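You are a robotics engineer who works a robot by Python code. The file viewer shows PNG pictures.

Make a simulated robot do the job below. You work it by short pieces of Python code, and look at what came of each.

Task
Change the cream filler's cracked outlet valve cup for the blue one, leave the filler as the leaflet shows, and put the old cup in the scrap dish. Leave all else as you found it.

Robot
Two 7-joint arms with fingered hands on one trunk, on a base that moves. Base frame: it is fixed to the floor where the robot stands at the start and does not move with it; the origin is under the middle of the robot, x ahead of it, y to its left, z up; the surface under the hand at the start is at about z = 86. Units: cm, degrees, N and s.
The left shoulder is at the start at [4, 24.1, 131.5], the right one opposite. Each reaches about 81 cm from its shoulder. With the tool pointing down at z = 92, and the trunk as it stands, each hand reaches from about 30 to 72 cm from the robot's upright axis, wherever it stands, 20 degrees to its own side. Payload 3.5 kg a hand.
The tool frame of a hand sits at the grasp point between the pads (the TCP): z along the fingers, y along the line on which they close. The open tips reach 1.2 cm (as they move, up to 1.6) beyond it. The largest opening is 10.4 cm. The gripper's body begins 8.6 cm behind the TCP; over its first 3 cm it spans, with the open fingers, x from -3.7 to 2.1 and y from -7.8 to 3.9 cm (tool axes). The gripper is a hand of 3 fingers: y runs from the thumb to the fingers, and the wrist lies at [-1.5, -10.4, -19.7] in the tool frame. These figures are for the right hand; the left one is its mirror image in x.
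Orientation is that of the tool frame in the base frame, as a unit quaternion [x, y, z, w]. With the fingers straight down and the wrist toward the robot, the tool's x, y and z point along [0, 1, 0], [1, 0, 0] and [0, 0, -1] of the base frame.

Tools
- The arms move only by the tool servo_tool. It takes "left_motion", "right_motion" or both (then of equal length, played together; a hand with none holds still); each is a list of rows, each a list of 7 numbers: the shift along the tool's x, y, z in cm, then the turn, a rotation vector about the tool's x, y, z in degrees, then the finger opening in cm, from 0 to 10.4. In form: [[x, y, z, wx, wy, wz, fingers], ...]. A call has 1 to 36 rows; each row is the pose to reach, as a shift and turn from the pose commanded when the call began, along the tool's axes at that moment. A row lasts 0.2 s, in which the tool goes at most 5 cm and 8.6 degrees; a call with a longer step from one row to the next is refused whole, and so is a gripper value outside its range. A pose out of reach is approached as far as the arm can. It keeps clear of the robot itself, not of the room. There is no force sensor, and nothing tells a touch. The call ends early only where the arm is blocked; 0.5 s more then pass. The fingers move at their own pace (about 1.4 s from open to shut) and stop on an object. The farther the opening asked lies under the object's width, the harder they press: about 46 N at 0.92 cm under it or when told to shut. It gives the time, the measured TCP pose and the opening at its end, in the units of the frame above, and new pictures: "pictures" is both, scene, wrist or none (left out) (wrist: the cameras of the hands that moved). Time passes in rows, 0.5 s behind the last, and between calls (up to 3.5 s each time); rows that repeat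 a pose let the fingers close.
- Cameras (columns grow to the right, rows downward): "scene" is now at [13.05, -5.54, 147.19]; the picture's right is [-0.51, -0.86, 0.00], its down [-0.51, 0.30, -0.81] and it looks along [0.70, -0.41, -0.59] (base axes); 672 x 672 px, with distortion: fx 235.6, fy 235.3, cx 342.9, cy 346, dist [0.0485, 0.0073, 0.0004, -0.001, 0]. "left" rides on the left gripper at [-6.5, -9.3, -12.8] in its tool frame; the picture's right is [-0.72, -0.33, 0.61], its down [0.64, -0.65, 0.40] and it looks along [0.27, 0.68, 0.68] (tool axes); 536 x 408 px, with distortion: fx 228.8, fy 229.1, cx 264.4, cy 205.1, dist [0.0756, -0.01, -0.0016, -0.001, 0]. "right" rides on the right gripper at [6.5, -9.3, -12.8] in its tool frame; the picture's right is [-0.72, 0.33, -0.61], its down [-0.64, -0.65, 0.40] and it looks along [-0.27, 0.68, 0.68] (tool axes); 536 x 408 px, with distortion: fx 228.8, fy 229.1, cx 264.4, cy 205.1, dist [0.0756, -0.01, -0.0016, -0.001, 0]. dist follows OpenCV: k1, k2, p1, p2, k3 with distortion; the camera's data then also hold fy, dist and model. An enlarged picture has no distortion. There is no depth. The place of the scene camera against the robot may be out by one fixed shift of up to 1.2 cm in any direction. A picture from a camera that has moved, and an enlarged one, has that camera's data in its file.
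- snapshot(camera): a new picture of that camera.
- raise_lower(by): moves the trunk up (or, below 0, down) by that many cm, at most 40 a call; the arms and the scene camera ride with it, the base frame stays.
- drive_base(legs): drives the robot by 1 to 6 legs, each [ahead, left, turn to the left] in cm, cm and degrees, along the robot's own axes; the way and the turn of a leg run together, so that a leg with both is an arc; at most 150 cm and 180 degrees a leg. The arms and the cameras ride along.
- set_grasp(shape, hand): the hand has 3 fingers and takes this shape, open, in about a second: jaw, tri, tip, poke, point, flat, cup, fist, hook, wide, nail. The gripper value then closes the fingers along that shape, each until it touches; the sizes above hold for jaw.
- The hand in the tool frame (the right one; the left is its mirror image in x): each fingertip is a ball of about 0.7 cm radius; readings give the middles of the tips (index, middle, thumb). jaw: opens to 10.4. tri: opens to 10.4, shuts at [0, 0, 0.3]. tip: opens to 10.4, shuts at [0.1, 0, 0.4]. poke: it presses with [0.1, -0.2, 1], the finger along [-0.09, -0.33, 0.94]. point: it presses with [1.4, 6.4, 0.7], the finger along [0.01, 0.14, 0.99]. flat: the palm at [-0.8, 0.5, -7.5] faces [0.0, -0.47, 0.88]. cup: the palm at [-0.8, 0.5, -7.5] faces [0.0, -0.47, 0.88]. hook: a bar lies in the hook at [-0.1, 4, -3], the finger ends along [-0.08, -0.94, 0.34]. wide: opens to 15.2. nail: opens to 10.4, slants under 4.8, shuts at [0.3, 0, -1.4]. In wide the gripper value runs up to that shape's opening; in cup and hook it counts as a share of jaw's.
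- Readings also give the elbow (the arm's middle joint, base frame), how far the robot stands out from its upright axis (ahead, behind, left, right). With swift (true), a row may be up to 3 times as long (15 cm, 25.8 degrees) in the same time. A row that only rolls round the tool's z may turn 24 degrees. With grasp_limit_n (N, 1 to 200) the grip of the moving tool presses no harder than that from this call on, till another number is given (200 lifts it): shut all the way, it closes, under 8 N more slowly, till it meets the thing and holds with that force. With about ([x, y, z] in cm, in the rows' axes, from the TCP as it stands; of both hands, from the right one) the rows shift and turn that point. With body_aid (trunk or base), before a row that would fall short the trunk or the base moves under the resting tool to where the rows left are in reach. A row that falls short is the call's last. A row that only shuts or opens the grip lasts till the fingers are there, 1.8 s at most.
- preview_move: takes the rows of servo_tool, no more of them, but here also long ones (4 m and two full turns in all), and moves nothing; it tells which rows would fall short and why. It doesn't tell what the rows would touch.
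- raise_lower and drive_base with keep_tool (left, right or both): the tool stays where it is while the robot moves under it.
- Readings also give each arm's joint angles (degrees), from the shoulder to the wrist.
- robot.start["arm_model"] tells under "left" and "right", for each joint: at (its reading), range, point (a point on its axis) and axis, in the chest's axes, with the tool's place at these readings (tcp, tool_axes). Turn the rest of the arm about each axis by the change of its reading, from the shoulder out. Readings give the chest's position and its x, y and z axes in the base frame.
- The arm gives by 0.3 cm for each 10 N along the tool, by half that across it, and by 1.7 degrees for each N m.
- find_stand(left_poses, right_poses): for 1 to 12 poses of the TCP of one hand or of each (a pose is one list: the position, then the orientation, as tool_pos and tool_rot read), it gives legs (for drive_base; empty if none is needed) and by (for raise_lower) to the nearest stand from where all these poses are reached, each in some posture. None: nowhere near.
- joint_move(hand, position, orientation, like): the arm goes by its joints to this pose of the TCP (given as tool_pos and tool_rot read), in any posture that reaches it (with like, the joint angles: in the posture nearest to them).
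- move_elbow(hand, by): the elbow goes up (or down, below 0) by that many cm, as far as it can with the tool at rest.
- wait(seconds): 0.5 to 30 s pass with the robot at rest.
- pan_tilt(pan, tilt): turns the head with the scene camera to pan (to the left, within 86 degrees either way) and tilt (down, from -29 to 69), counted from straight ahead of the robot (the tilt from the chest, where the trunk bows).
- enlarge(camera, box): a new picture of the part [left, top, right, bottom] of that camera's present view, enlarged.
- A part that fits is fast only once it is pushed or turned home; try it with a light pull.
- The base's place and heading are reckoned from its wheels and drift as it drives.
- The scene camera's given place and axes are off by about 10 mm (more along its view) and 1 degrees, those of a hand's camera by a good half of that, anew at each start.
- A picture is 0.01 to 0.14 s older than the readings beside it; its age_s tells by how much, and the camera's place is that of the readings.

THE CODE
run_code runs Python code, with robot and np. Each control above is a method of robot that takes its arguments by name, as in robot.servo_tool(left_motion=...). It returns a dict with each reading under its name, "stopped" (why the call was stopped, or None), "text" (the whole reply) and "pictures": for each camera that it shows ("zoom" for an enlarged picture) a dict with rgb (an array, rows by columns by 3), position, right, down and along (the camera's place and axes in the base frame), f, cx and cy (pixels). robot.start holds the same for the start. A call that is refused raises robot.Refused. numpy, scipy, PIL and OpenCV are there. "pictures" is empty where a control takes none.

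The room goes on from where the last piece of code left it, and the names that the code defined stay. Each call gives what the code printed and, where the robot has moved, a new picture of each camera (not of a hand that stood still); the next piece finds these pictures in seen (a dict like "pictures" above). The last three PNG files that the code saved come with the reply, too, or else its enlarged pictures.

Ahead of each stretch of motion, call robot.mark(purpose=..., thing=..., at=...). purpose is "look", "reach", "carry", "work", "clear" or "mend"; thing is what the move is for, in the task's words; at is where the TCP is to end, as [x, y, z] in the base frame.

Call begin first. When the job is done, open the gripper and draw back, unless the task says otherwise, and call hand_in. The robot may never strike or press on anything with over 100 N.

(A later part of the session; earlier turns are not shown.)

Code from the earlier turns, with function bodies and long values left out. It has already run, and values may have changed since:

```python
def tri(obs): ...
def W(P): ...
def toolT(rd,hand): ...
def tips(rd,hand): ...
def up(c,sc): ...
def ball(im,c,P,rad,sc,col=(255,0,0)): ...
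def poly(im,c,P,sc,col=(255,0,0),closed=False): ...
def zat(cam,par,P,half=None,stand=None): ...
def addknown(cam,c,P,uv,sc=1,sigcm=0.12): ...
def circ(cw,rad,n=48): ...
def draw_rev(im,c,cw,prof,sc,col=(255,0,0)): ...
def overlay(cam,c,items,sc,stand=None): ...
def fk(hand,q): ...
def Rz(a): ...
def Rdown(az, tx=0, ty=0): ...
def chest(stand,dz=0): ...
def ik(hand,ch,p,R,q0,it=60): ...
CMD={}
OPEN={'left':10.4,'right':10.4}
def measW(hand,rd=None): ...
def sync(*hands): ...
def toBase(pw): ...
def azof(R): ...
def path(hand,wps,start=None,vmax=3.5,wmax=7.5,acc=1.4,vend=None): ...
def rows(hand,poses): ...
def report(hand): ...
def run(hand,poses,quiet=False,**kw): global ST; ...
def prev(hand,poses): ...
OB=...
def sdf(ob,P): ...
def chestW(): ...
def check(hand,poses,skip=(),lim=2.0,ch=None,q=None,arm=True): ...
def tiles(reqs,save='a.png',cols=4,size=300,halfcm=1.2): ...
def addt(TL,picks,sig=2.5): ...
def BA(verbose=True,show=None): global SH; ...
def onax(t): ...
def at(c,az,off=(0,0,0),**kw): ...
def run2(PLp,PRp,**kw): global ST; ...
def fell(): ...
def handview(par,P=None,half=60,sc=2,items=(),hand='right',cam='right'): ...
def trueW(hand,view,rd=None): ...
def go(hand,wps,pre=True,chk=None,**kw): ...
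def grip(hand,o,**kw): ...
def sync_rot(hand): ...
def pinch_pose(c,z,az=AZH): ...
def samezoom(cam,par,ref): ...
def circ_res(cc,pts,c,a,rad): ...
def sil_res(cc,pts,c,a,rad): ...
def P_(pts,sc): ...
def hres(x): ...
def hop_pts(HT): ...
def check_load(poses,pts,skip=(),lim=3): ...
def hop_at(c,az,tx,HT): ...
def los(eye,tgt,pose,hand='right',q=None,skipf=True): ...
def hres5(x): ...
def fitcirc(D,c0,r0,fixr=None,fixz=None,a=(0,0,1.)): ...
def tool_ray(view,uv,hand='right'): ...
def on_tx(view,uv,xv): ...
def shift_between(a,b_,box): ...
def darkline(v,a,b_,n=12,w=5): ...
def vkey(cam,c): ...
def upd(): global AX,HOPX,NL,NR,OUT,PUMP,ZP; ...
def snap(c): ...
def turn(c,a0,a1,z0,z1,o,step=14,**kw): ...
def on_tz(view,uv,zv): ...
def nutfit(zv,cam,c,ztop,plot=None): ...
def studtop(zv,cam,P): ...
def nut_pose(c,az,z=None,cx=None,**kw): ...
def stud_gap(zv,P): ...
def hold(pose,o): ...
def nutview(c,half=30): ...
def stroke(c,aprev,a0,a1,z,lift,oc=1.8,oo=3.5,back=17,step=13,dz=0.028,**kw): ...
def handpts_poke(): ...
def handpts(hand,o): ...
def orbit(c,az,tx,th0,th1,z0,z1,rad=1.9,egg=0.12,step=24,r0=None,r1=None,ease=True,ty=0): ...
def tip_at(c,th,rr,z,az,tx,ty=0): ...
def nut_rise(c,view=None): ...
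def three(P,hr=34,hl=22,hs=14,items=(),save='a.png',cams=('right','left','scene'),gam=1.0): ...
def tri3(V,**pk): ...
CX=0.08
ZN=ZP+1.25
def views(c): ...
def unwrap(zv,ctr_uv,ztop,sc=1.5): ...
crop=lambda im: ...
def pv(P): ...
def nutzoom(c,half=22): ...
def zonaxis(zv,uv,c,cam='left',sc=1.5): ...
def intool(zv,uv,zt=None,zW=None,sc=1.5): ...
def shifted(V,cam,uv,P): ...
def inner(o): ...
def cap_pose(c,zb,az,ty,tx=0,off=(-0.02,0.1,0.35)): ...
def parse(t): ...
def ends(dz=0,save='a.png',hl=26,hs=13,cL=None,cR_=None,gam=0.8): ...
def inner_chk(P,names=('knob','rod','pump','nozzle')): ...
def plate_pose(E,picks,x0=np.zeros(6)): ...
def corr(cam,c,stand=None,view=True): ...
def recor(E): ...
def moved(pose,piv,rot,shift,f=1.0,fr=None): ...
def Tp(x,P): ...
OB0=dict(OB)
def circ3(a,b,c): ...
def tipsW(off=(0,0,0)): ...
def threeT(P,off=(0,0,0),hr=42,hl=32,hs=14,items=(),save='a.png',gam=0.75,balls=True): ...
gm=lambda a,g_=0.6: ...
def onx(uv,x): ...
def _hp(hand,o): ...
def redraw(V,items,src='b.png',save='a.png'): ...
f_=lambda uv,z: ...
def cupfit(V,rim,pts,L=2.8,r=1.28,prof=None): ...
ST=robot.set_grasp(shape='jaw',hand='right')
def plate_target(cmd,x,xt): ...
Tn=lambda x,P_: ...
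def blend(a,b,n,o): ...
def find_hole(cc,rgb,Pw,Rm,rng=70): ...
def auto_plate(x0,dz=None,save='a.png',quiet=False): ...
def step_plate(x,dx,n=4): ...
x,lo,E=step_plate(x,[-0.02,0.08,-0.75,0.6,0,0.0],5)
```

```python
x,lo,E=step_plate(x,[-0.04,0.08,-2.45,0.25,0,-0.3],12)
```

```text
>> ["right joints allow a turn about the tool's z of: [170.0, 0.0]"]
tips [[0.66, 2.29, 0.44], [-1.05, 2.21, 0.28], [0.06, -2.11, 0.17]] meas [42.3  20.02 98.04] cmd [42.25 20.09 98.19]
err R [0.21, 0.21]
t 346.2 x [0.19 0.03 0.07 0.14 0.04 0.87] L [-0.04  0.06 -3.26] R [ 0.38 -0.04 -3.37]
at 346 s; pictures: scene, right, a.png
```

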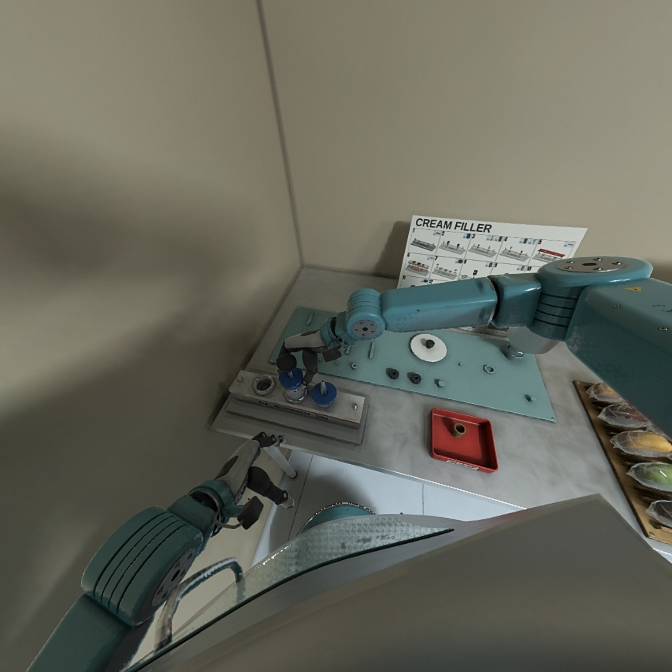

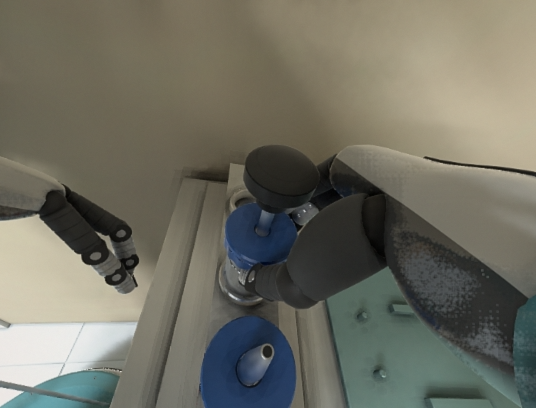

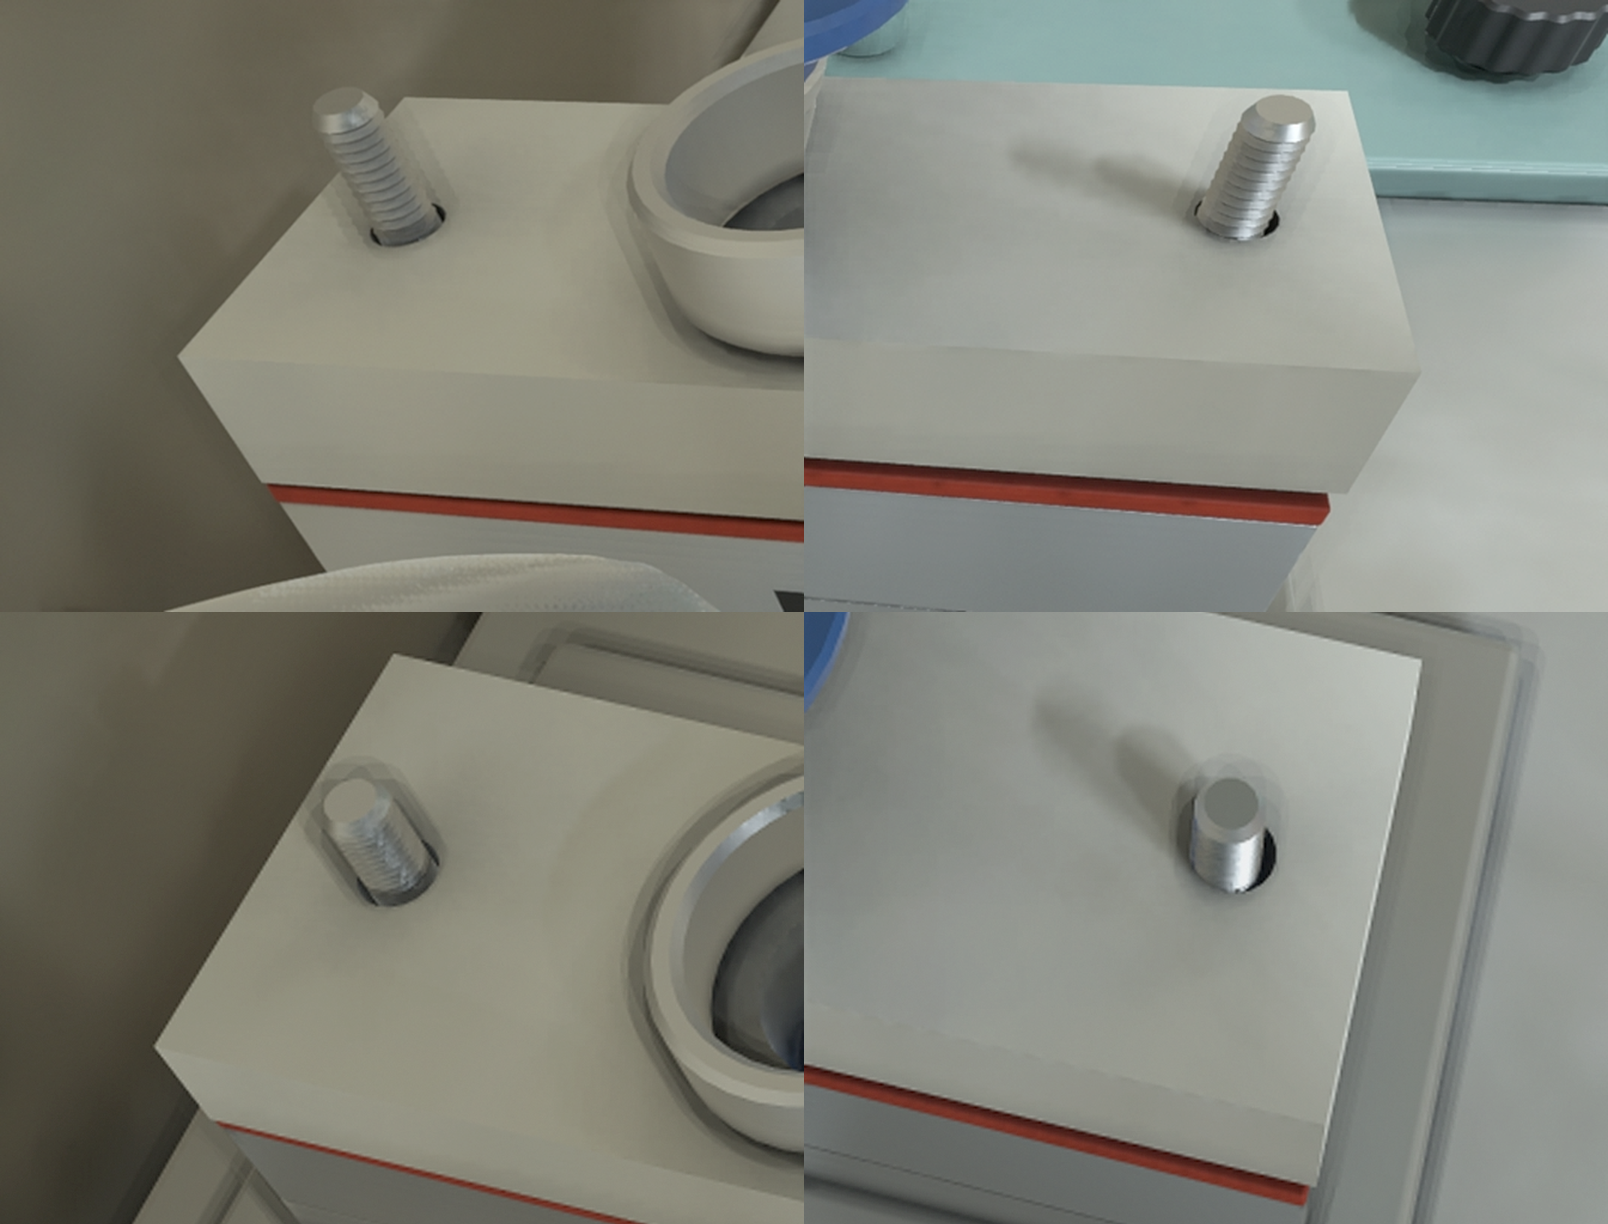

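```python
for k in ('neck','knob','pump','nozzle','disc','union','barrel','rod','body'): OB[k]=OB0[k]
for k in ('plate','inV','outcup','stem'): OB.pop(k,None)
print({k:np.round(OB[k][1:],2) for k in ('neck','knob','pump','nozzle','disc','union','barrel','rod')})
p0,R0=CMD['right']; p1=p0+[0,0,-0.22]
N1=np.array([55.0,-2.2])
gN=nut_pose(N1,228,88.25,cx=0); print(gN['p'])
w=[dict(p=p1+[0.3,0.15,2.5],o=6.4,b=1.5,v=1.2),dict(p=[47.5,19.8,102.5],R=Rdown(245,ty=24),o=6.4,b=3),dict(p=[54.5,10,98.5],R=Rdown(235,ty=8),o=5,b=5),dict(p=[55.1,-2.4,92.5],R=Rdown(228),o=3.8,b=2),dict(p=[55.1,-2.4,90.2],o=3.6,v=1.2)]
P=path('right',w,start=(p1,R0,5.6)); check('right',P); pv(P)
```

```text
{'neck': array([42.15, 28.52,  2.35, 92.  , 93.9 ]), 'knob': array([ 41.69,  20.46,   1.9 , 104.7 , 106.2 ]), 'pump': array([ 41.69,  20.46,   2.5 ,  98.8 , 100.35]), 'nozzle': array([ 41.5 ,  13.48,   0.5 ,  96.  , 101.15]), 'disc': array([41.5 , 13.48,  2.85, 95.6 , 96.3 ]), 'union': array([41.6 , 13.53,  2.  , 92.  , 95.6 ]), 'barrel': array([41.69, 20.46,  2.05, 92.  , 98.8 ]), 'rod': array([ 41.69,  20.46,   0.8 , 100.  , 105.  ])}
[55.   -2.2  88.25]
15 rows; clearances {'knob': (1.58, 'fing', 0), 'pump': (0.41, 'fing', 0), 'nozzle': (0.8, 'thumb', 0), 'disc': (1.61, 'thumb', 0), 'barrel': (0.84, 'fing', 0), 'nutLp': (1.1, 'fing', 14)} ik err 0.02 end q [63.0, 64.0, -99.0, 115.0, 25.0, -39.0, 61.0]
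every row is in reach
right fingertips at the last pose, as now bent (base frame): [[66.1, -35.1, 89.8], [66.7, -36.7, 89.9], [62.4, -37.4, 90.0]]
at 346 s; pictures: scene
```

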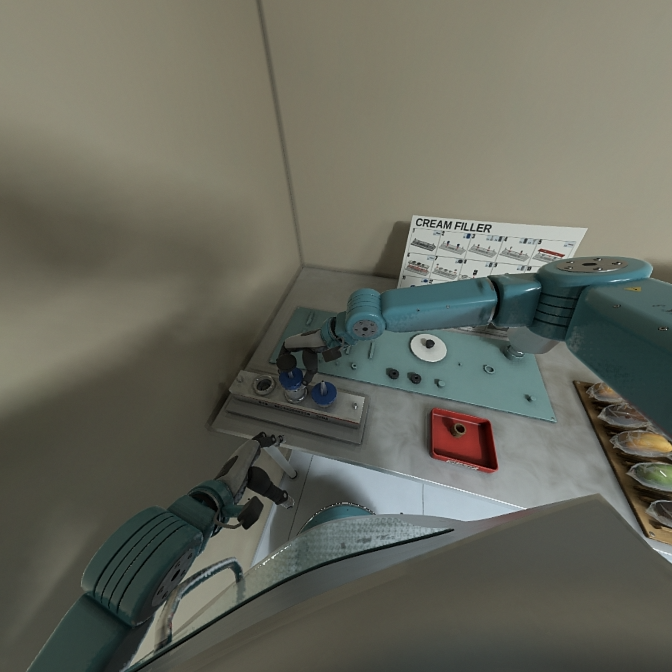

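```python
p0,R0=CMD['right']; p1=p0+[0,0,-0.22]
run('right',blend((p0,R0),(p1,R0),2,2.6),quiet=True)
robot.mark(purpose='clear',thing='top plate',at=list(toBase(np.array([47.5,19.8,102.5]))))
run('right',hold((p1,R0),5.7))
E=ends(0,save='a.png')
```

```text
>> ["right joints allow a turn about the tool's z of: [170.0, 0.0]"]
>> ["right joints allow a turn about the tool's z of: [170.0, 0.0]"]
right t=348.3 tcp [42.12 20.03 97.88] az 247.3 err [-0.13 -0.06 -0.09] rot [-0.09 -0.14  0.09] open 5.58 elbow [ 50. -20. 122.] q [72.0, 35.0, -95.0, 102.0, 72.0, -34.0, 40.0] stopped None
at 348 s; pictures: scene, right, a.png
```

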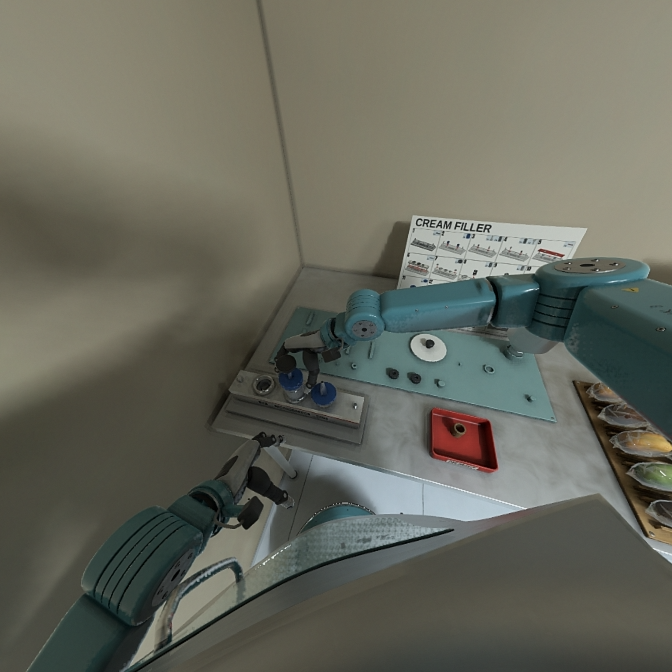

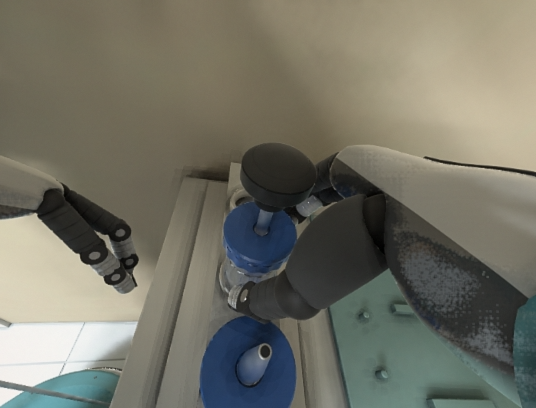

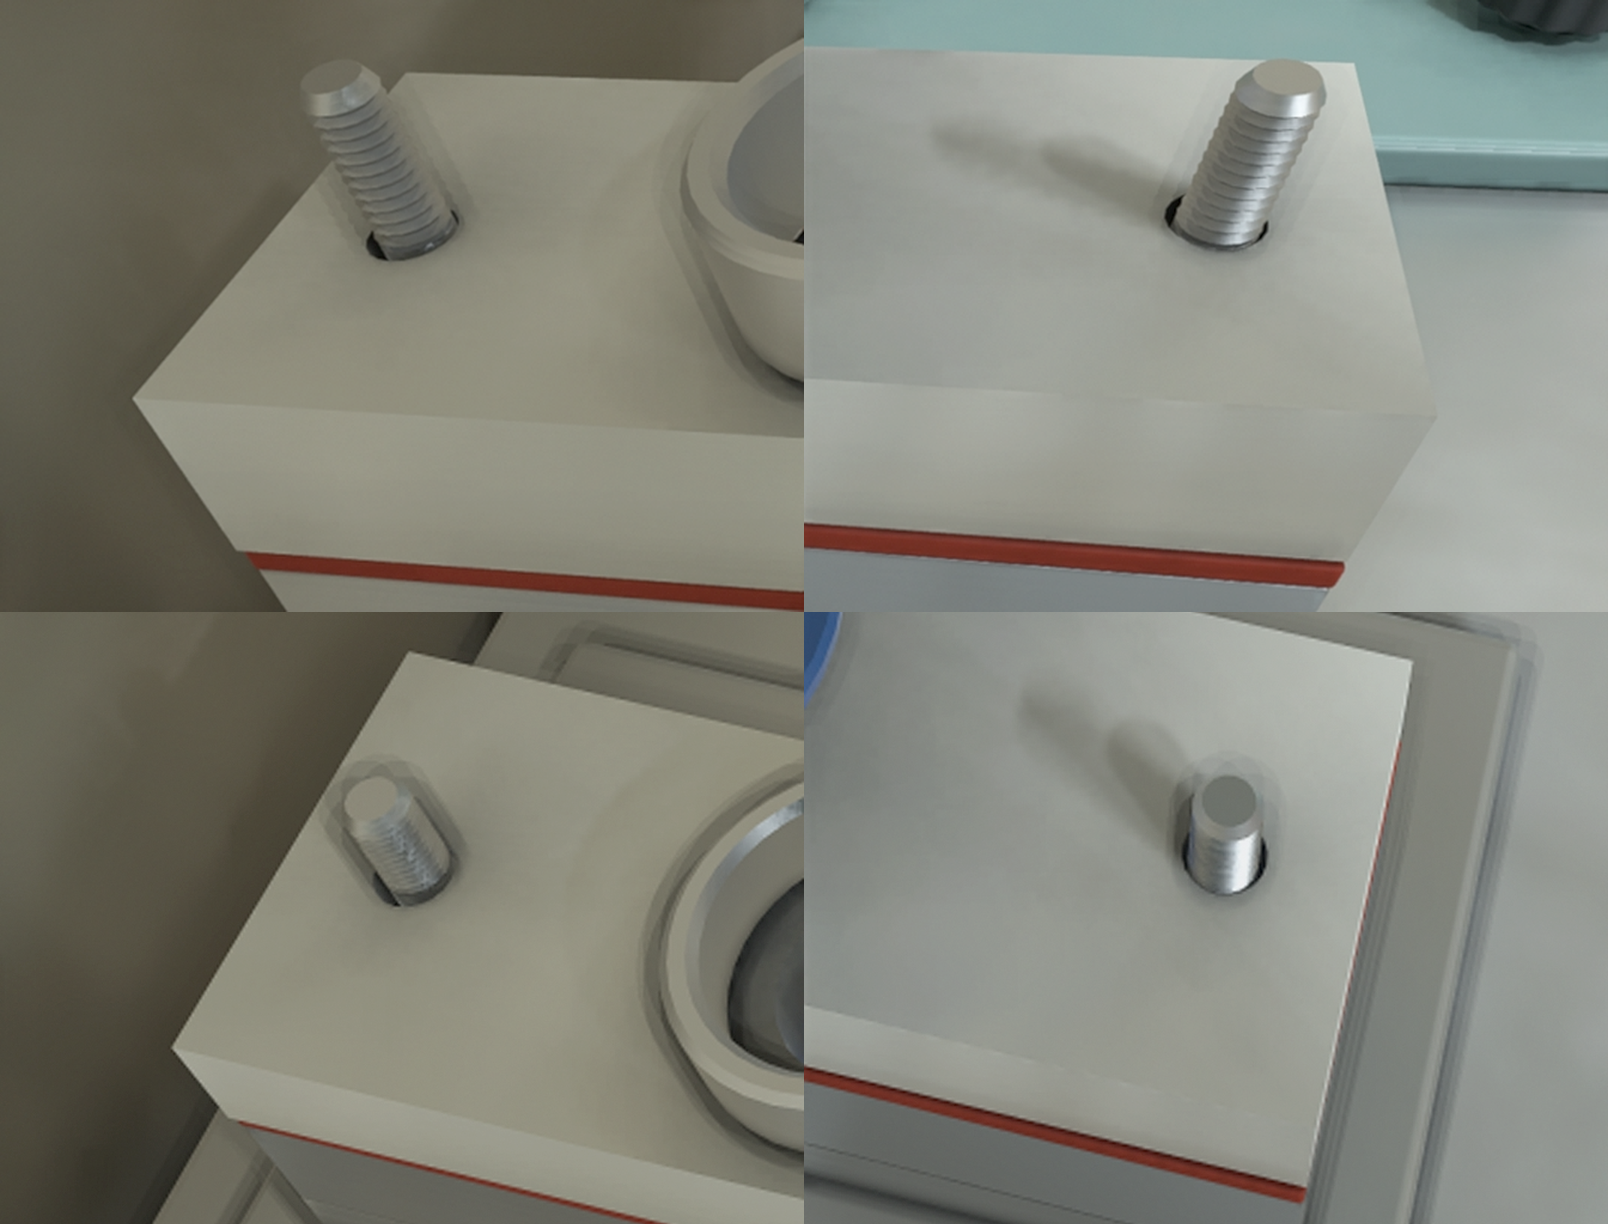

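```python
xs=plate_pose(E,dict(leftL=dict(FL=(132,398),BL=(407,72.5),FLb=(236,550)),leftR=dict(FR=(1436,417),BR=(1354,63),FRb=(1346,563)),sceneL=dict(FL=(172,1047),BL=(410,651),FLb=(230,1118)),sceneR=dict(BR=(1413,660),FRb=(1307,1187))),np.zeros(6))
for n,a,b in (('L',(337,77),(371,800)),('R',(1283,77),(1229,799))):
    P_s,e=tri([(E['left'+n][0],E['left'+n][1](a)),(E['scene'+n][0],E['scene'+n][1](b))]); print(n,W(P_s),e)
V=three(np.array([55,-5.2,88.0]),hl=44,hs=20,cams=('left','scene'),gam=0.7)
```

```text
shift [0.07 0.03 0.01] rot [ 0.08 -0.12  0.27] rms px 1.3 max 2.7
 hole L lower end vs stud top [-0.    0.06 -3.34]
 hole R lower end vs stud top [ 0.11 -0.04 -3.42]
L [42.33 34.68 94.32] [0.02, 0.02]
R [41.31  6.31 94.34] [0.0, 0.0]
at 348 s; pictures: a.png
```

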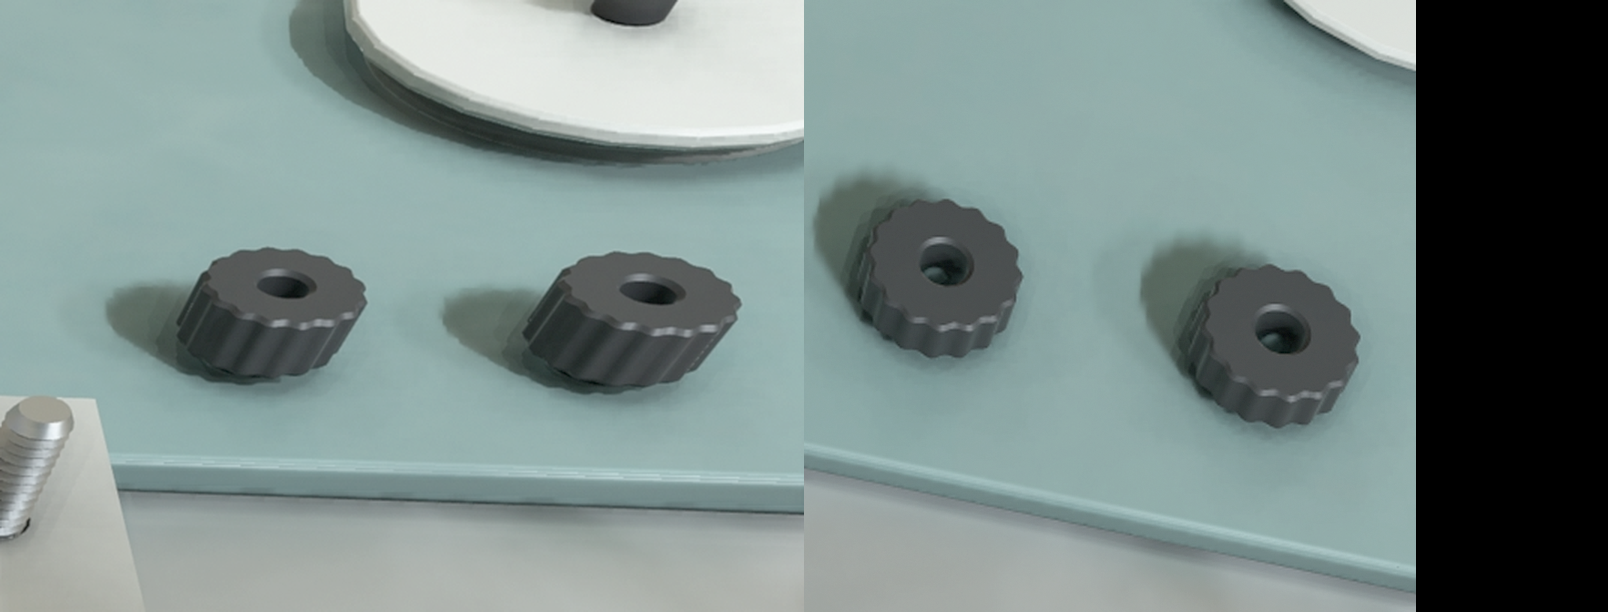

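```python
n1=tri3(V,left=(286.5,284.5),scene=(946,261)); n2=tri3(V,left=(652.5,289.5),scene=(1283,328))
NL=np.array([42.32,34.67]); NR=np.array([41.30,6.31])
print(CX,ZN,ZP)
p0,R0=CMD['right']
gN=at((n1[0],n1[1],88.27),228,(0,0.25,0)); print(gN['p'])
robot.mark(purpose='reach',thing='thumb nut',at=list(toBase(gN['p'])))
w=[dict(p=p0+[0.3,0.15,2.5],o=6.4,b=1.5,v=1.2),dict(p=[47.5,19.8,102.5],R=Rdown(245,ty=24),o=6.4,b=3),dict(p=[54.5,10,98.5],R=Rdown(235,ty=8),o=5,b=5),dict(p=gN['p']+[0,0,4],R=Rdown(228),o=3.9,b=2),dict(p=gN['p']+[0,0,0.12],o=3.7,v=1.0)]
go('right',w,chk=())
V=threeT(n1,hr=40,hl=26,hs=14,balls=False)
```

```text
tri [55.03 -2.27 88.4 ] [0.02, 0.02]
tri [54.89 -8.17 88.41] [0.02, 0.02]
0.08 93.97234457292184 92.74246617609164
[54.86 -2.45 88.27]
17 rows; clearances {'knob': (1.58, 'fing', 0), 'pump': (0.44, 'fing', 0), 'nozzle': (0.79, 'thumb', 0), 'disc': (1.61, 'thumb', 0), 'barrel': (0.87, 'fing', 0), 'nutLp': (0.25, 'fing', 16), 'table': (1.14, 'fing', 16), 'mat': (0.44, 'fing', 16), 'nutRp': (1.9, 'thumb', 16)} ik err 0.01 end q [61.0, 63.0, -99.0, 112.0, 22.0, -38.0, 63.0]
>> ["right joints allow a turn about the tool's z of: [140.0, -30.0]"]
right t=352.1 tcp [54.73 -2.53 88.41] az 228.2 err [-0.13 -0.08  0.02] rot [-0.17 -0.32  0.17] open 3.63 elbow [ 45. -35. 122.] q [59.0, 63.0, -97.0, 112.0, 21.0, -38.0, 63.0] stopped None
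at 352 s; pictures: scene, right, a.png
```

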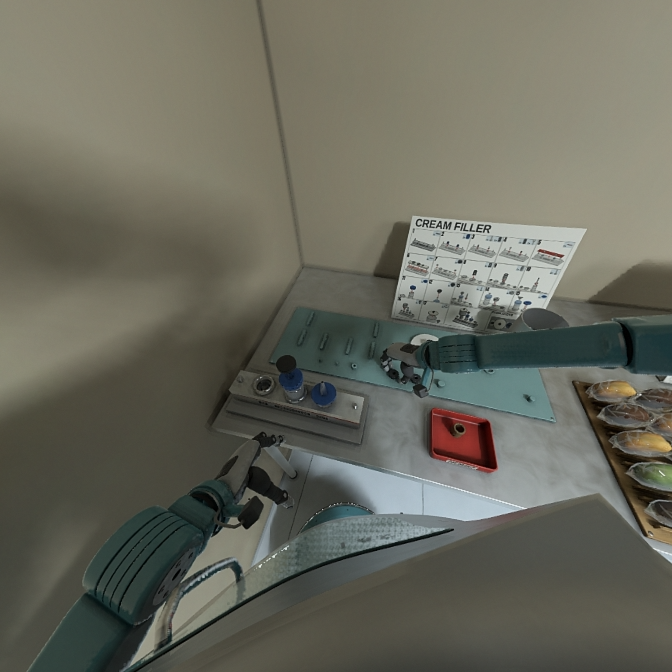

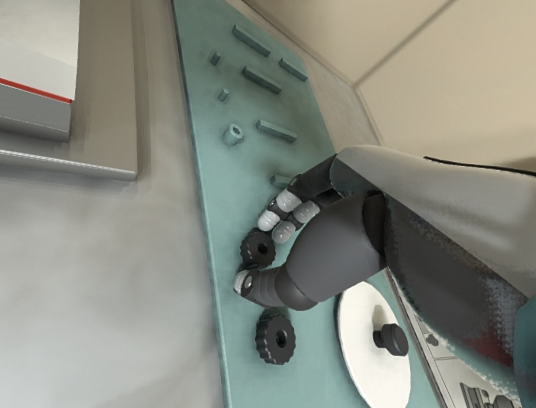

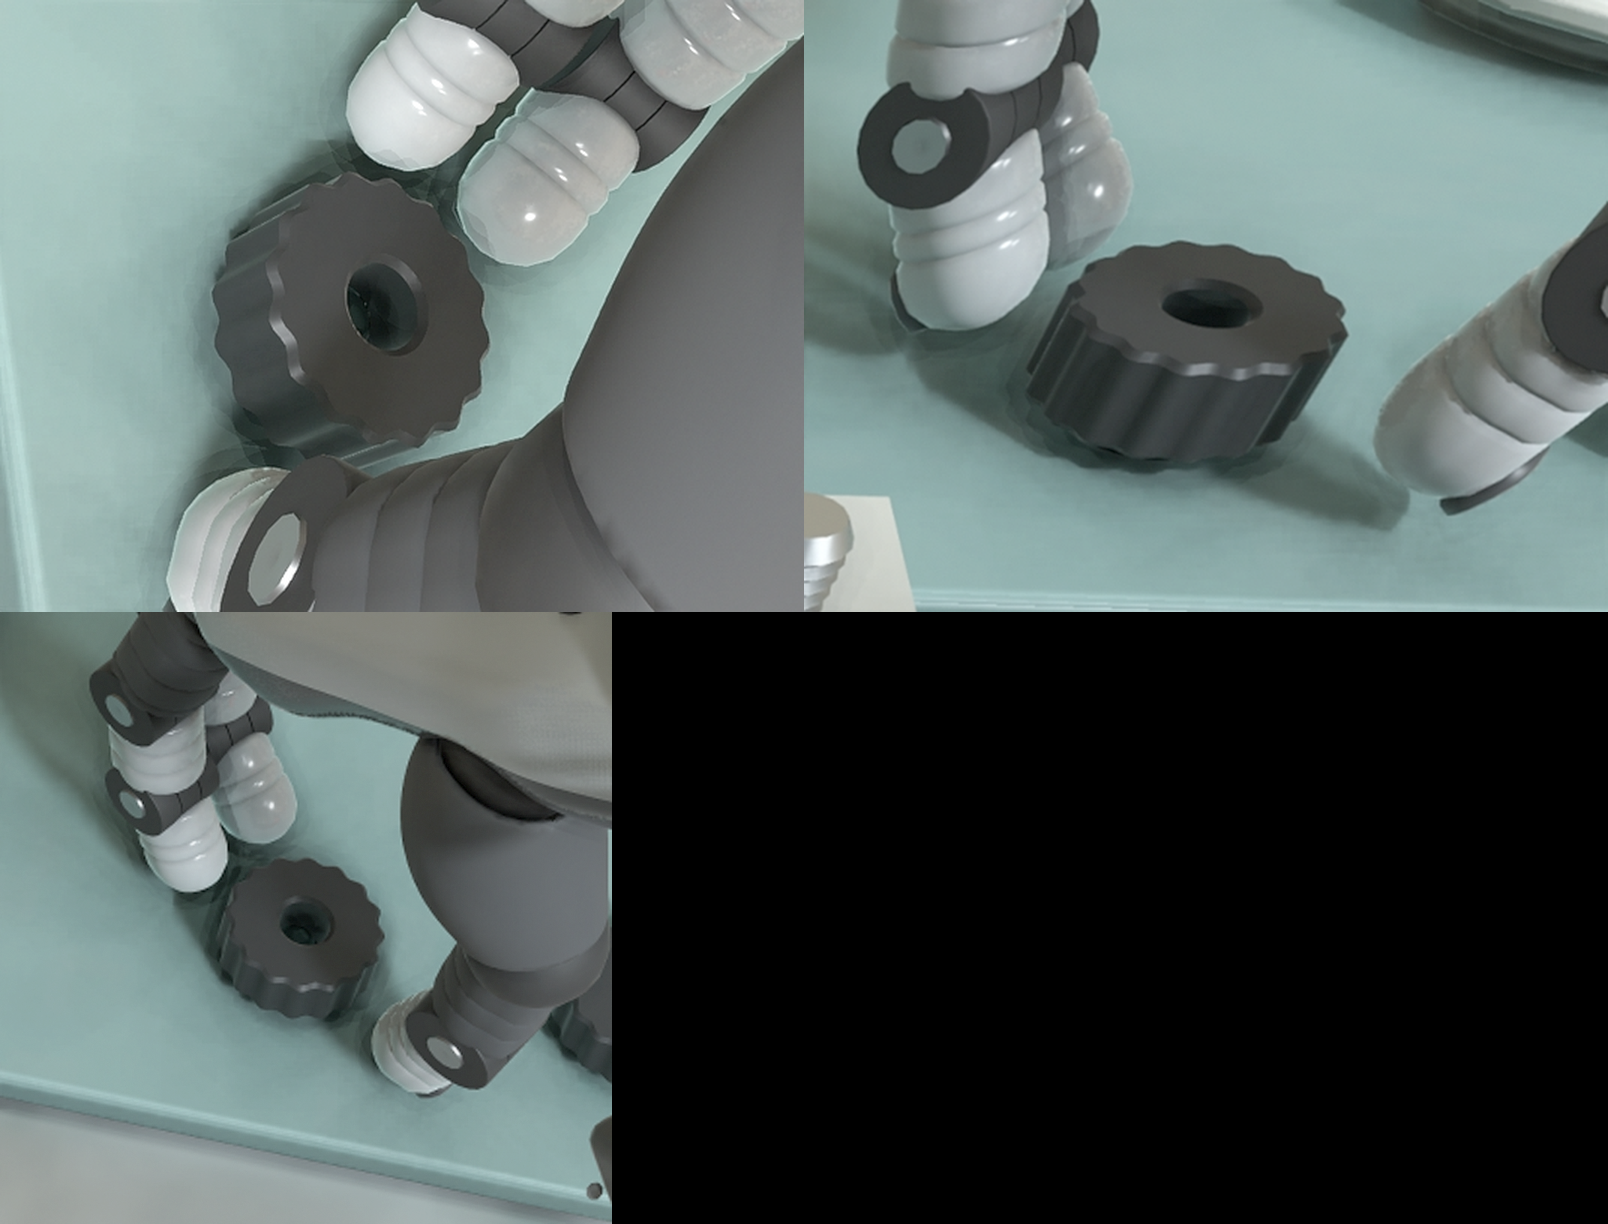

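```python
t_=intool(V['right'][2],(387,304),zW=88.4); print(t_)
p0,R0=CMD['right']; d=R0@np.array([t_[0]+0.08,t_[1]-0.2,0]); p1=p0+d+[0,0,-0.12]; print(p1)
run('right',[(p1,R0,3.1),(p1,R0,1.8),(p1,R0,1.8)])
print(ST['right_fingertips'])
OB.pop('nutLp',None)
gS=at((NL[0],NL[1],96.0),283,(-0.05,0.25,0))
w=[dict(p=p1+[0,0,2.2],v=0.8,b=0.8),dict(p=[56,4,96],b=4),dict(p=[55,24,99],R=Rdown(245),b=5),dict(p=[46.5,33.5,99.0],R=Rdown(275),b=3),dict(p=gS['p']+[0.3,0,1.2],R=gS['R'],b=1),dict(p=gS['p'],v=0.8)]
P=path('right',w); check('right',P); pv(P)
V=threeT(n1,hr=40,hl=26,hs=14,balls=False)
```

```text
[0.14 0.33 0.01]
[54.79 -2.21 88.27]
>> ["right joints allow a turn about the tool's z of: [140.0, -30.0]"]
right t=353.5 tcp [54.5  -2.21 88.28] az 228.2 err [-0.28  0.    0.01] rot [-0.15 -0.21  0.17] open 2.21 elbow [ 45. -35. 122.] q [59.0, 62.0, -97.0, 112.0, 21.0, -39.0, 63.0] stopped None
[[0.59, 1.56, 0.26], [-1.09, 2.05, 0.25], [0.25, -1.41, 0.07]]
20 rows; clearances {'table': (1.63, 'fing', 0), 'mat': (0.93, 'fing', 0), 'wall': (0.92, 'fing', 19), 'nutL': (1.04, 'fing', 19), 'neck': (1.97, 'thumb', 19)} ik err 0.02 end q [75.0, -1.0, -94.0, 62.0, 85.0, -42.0, -15.0]
every row is in reach
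right fingertips at the last pose, as now bent (base frame): [[67.6, 3.8, 95.6], [69.4, 4.0, 95.6], [67.4, 0.9, 95.8]]
at 353 s; pictures: scene, right, a.png
```

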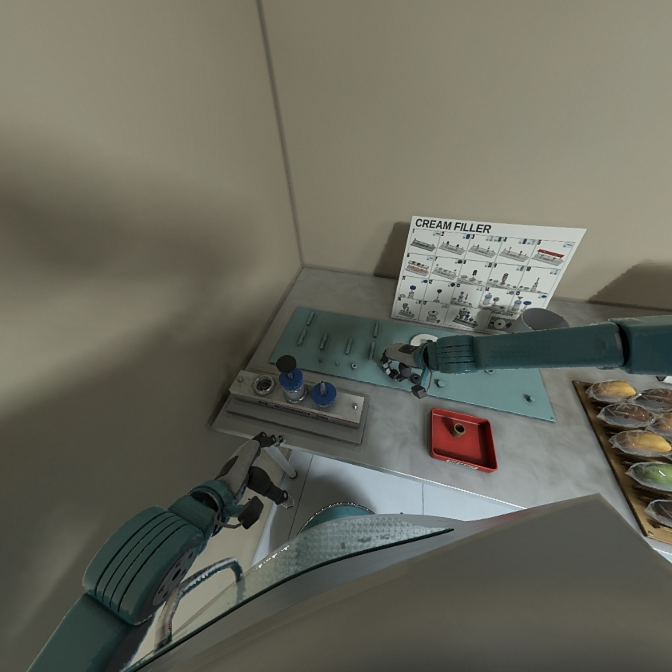

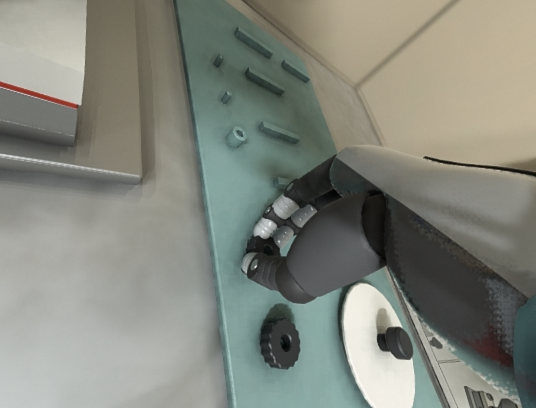

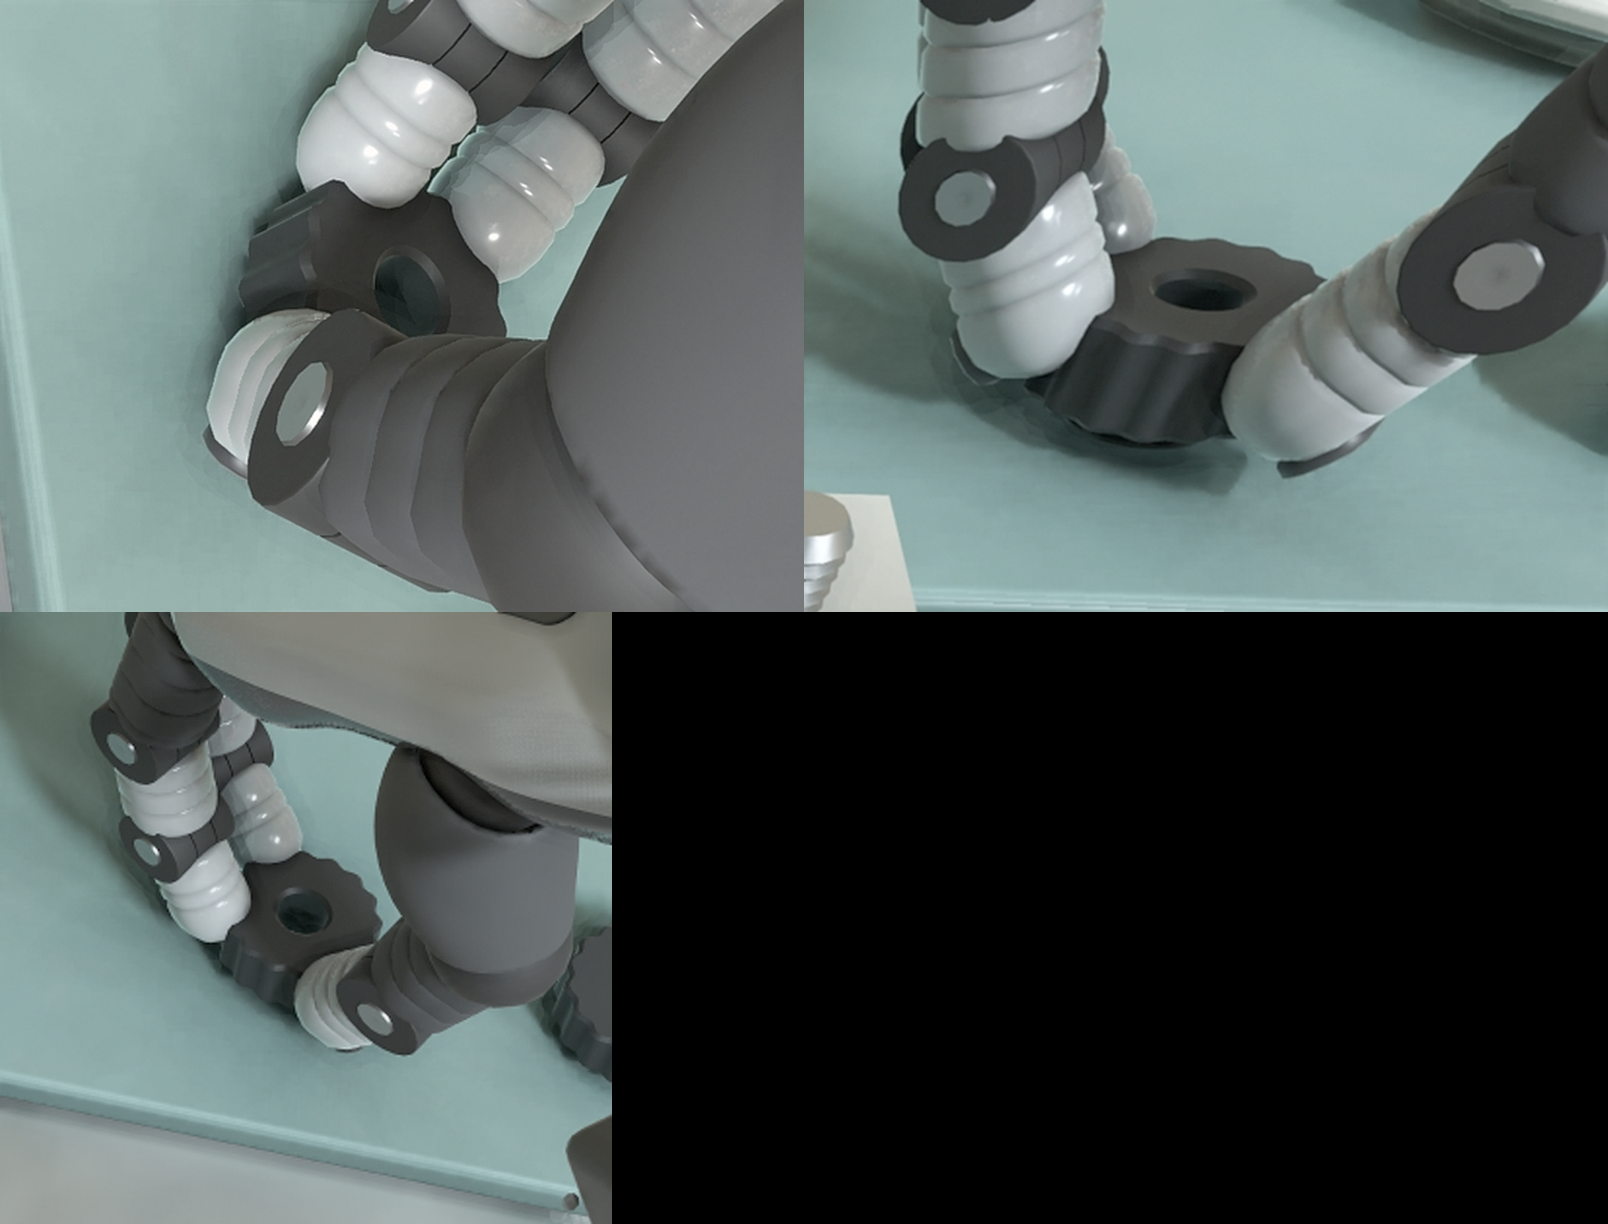

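```python
t_=intool(V['right'][2],(412,295),zW=88.42); print(t_); nW=tri3(V,left=(1205,290),scene=(304,911))
pm,Rm=measW('right'); print((nW-pm)@Rm)
robot.mark(purpose='mend',thing='thumb nut',at=list(toBase(p1)))
p2=p1+R0@np.array([-0.3,0,0.03]); print(p2)
run('right',[(p1,R0,3.0),(p2,R0,3.0),(p2,R0,3.0),(p2,R0,1.85),(p2,R0,1.85)])
print(ST['right_fingertips'])
V=threeT(n1,hr=40,hl=26,hs=14,balls=False)
```

```text
[-0.46  0.52 -0.14]
tri [55.11 -2.16 88.49] [0.02, 0.02]
[-0.42  0.44 -0.2 ]
[55.01 -2.41 88.24]
>> ["right joints allow a turn about the tool's z of: [140.0, -30.0]"]
right t=356.0 tcp [54.89 -2.39 88.4 ] az 228.2 err [-0.11  0.02  0.16] rot [-0.17 -0.32  0.17] open 2.23 elbow [ 45. -35. 122.] q [59.0, 63.0, -97.0, 112.0, 22.0, -38.0, 63.0] stopped None
[[0.74, 1.84, 0.31], [-1.09, 1.63, 0.28], [-0.15, -1.67, 0.16]]
at 356 s; pictures: scene, right, a.png
```

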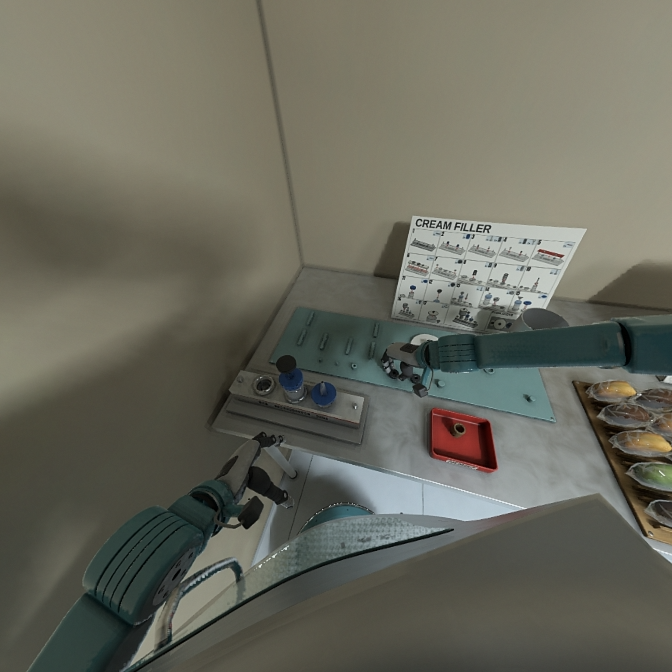

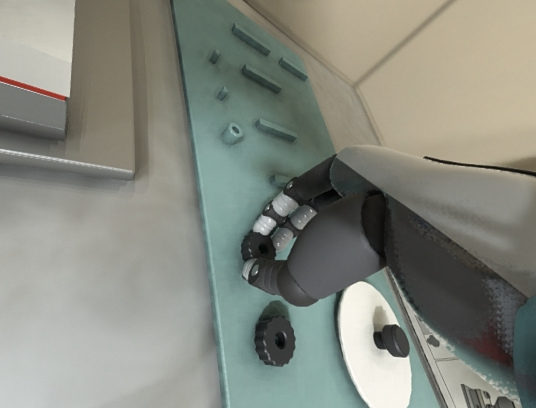

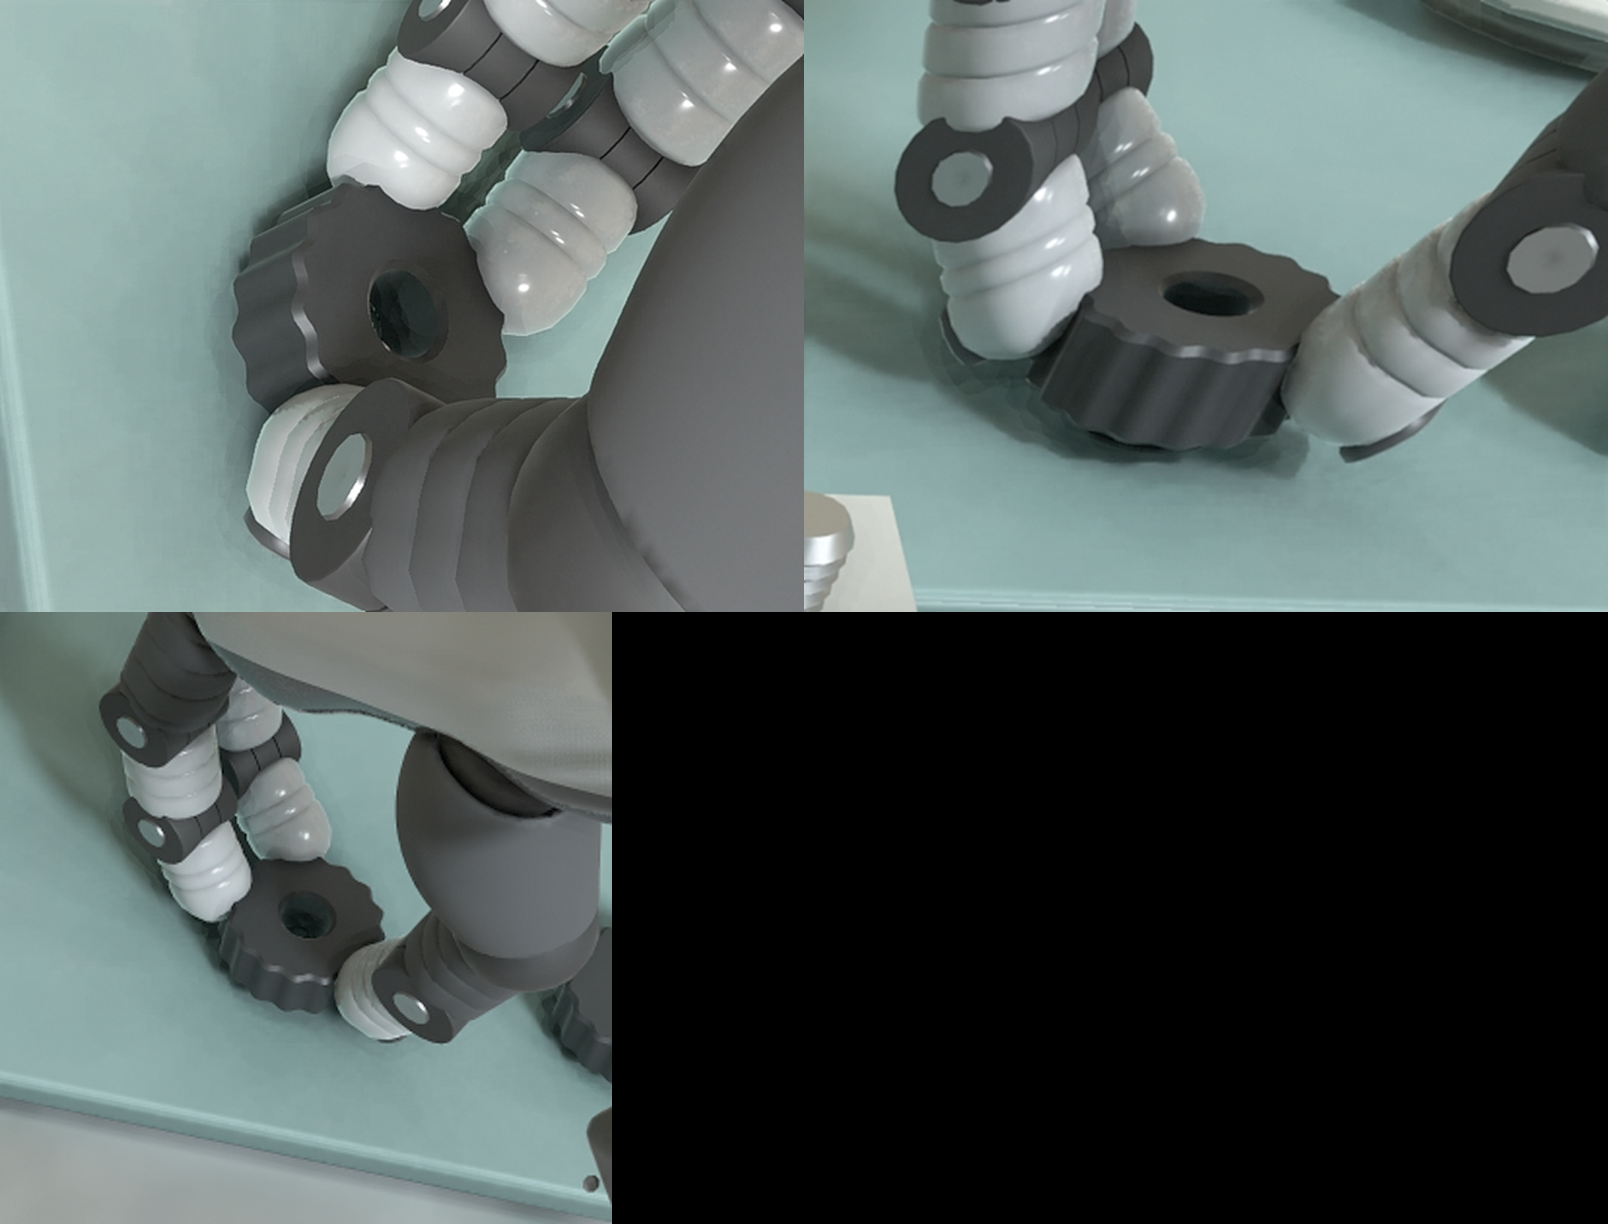

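```python
t_=intool(V['right'][2],(406,310),zW=88.47); print(t_); nW=tri3(V,left=(1212,291),scene=(307,915))
pm,Rm=measW('right'); tn=(nW-pm)@Rm; print(tn)
p1=CMD['right'][0].copy()
gS=at((NL[0],NL[1],96.15),283,(0.0,0.25,0))
robot.mark(purpose='carry',thing='thumb nut',at=list(toBase(gS['p']-[0,0,1.6])))
w=[dict(p=p1+[0,0,2.2],v=0.8,b=0.8),dict(p=[56,4,96],b=4),dict(p=[55,24,99],R=Rdown(245),b=5),dict(p=[46.5,33.3,99.0],R=Rdown(275),b=3),dict(p=gS['p']+[0.3,-0.05,1.2],R=gS['R'],b=1),dict(p=gS['p'],v=0.8)]
go('right',w,chk=())
print(ST['right_fingertips'])
V=threeT(np.array([NL[0],NL[1],95.2]),hr=44,hl=24,hs=13,balls=False)
```

```text
[-0.02  0.15 -0.07]
tri [55.02 -2.21 88.51] [0.01, 0.01]
[ 0.03  0.22 -0.11]
20 rows; clearances {'table': (1.6, 'fing', 0), 'mat': (0.9, 'fing', 0), 'wall': (0.9, 'fing', 19), 'nutL': (1.16, 'fing', 19)} ik err 0.02 end q [75.0, -1.0, -94.0, 62.0, 85.0, -42.0, -15.0]
>> ["right joints allow a turn about the tool's z of: [100.0, -30.0]"]
right t=361.2 tcp [42.22 34.39 96.13] az 282.9 err [-0.15 -0.04 -0.02] rot [-0.11 -0.04 -0.09] open 2.31 elbow [ 45.  -3. 122.] q [75.0, -1.0, -94.0, 62.0, 84.0, -42.0, -14.0] stopped None
[[0.46, 1.73, 0.33], [-1.19, 1.73, 0.29], [0.07, -1.68, 0.22]]
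at 361 s; pictures: scene, right, a.png
```

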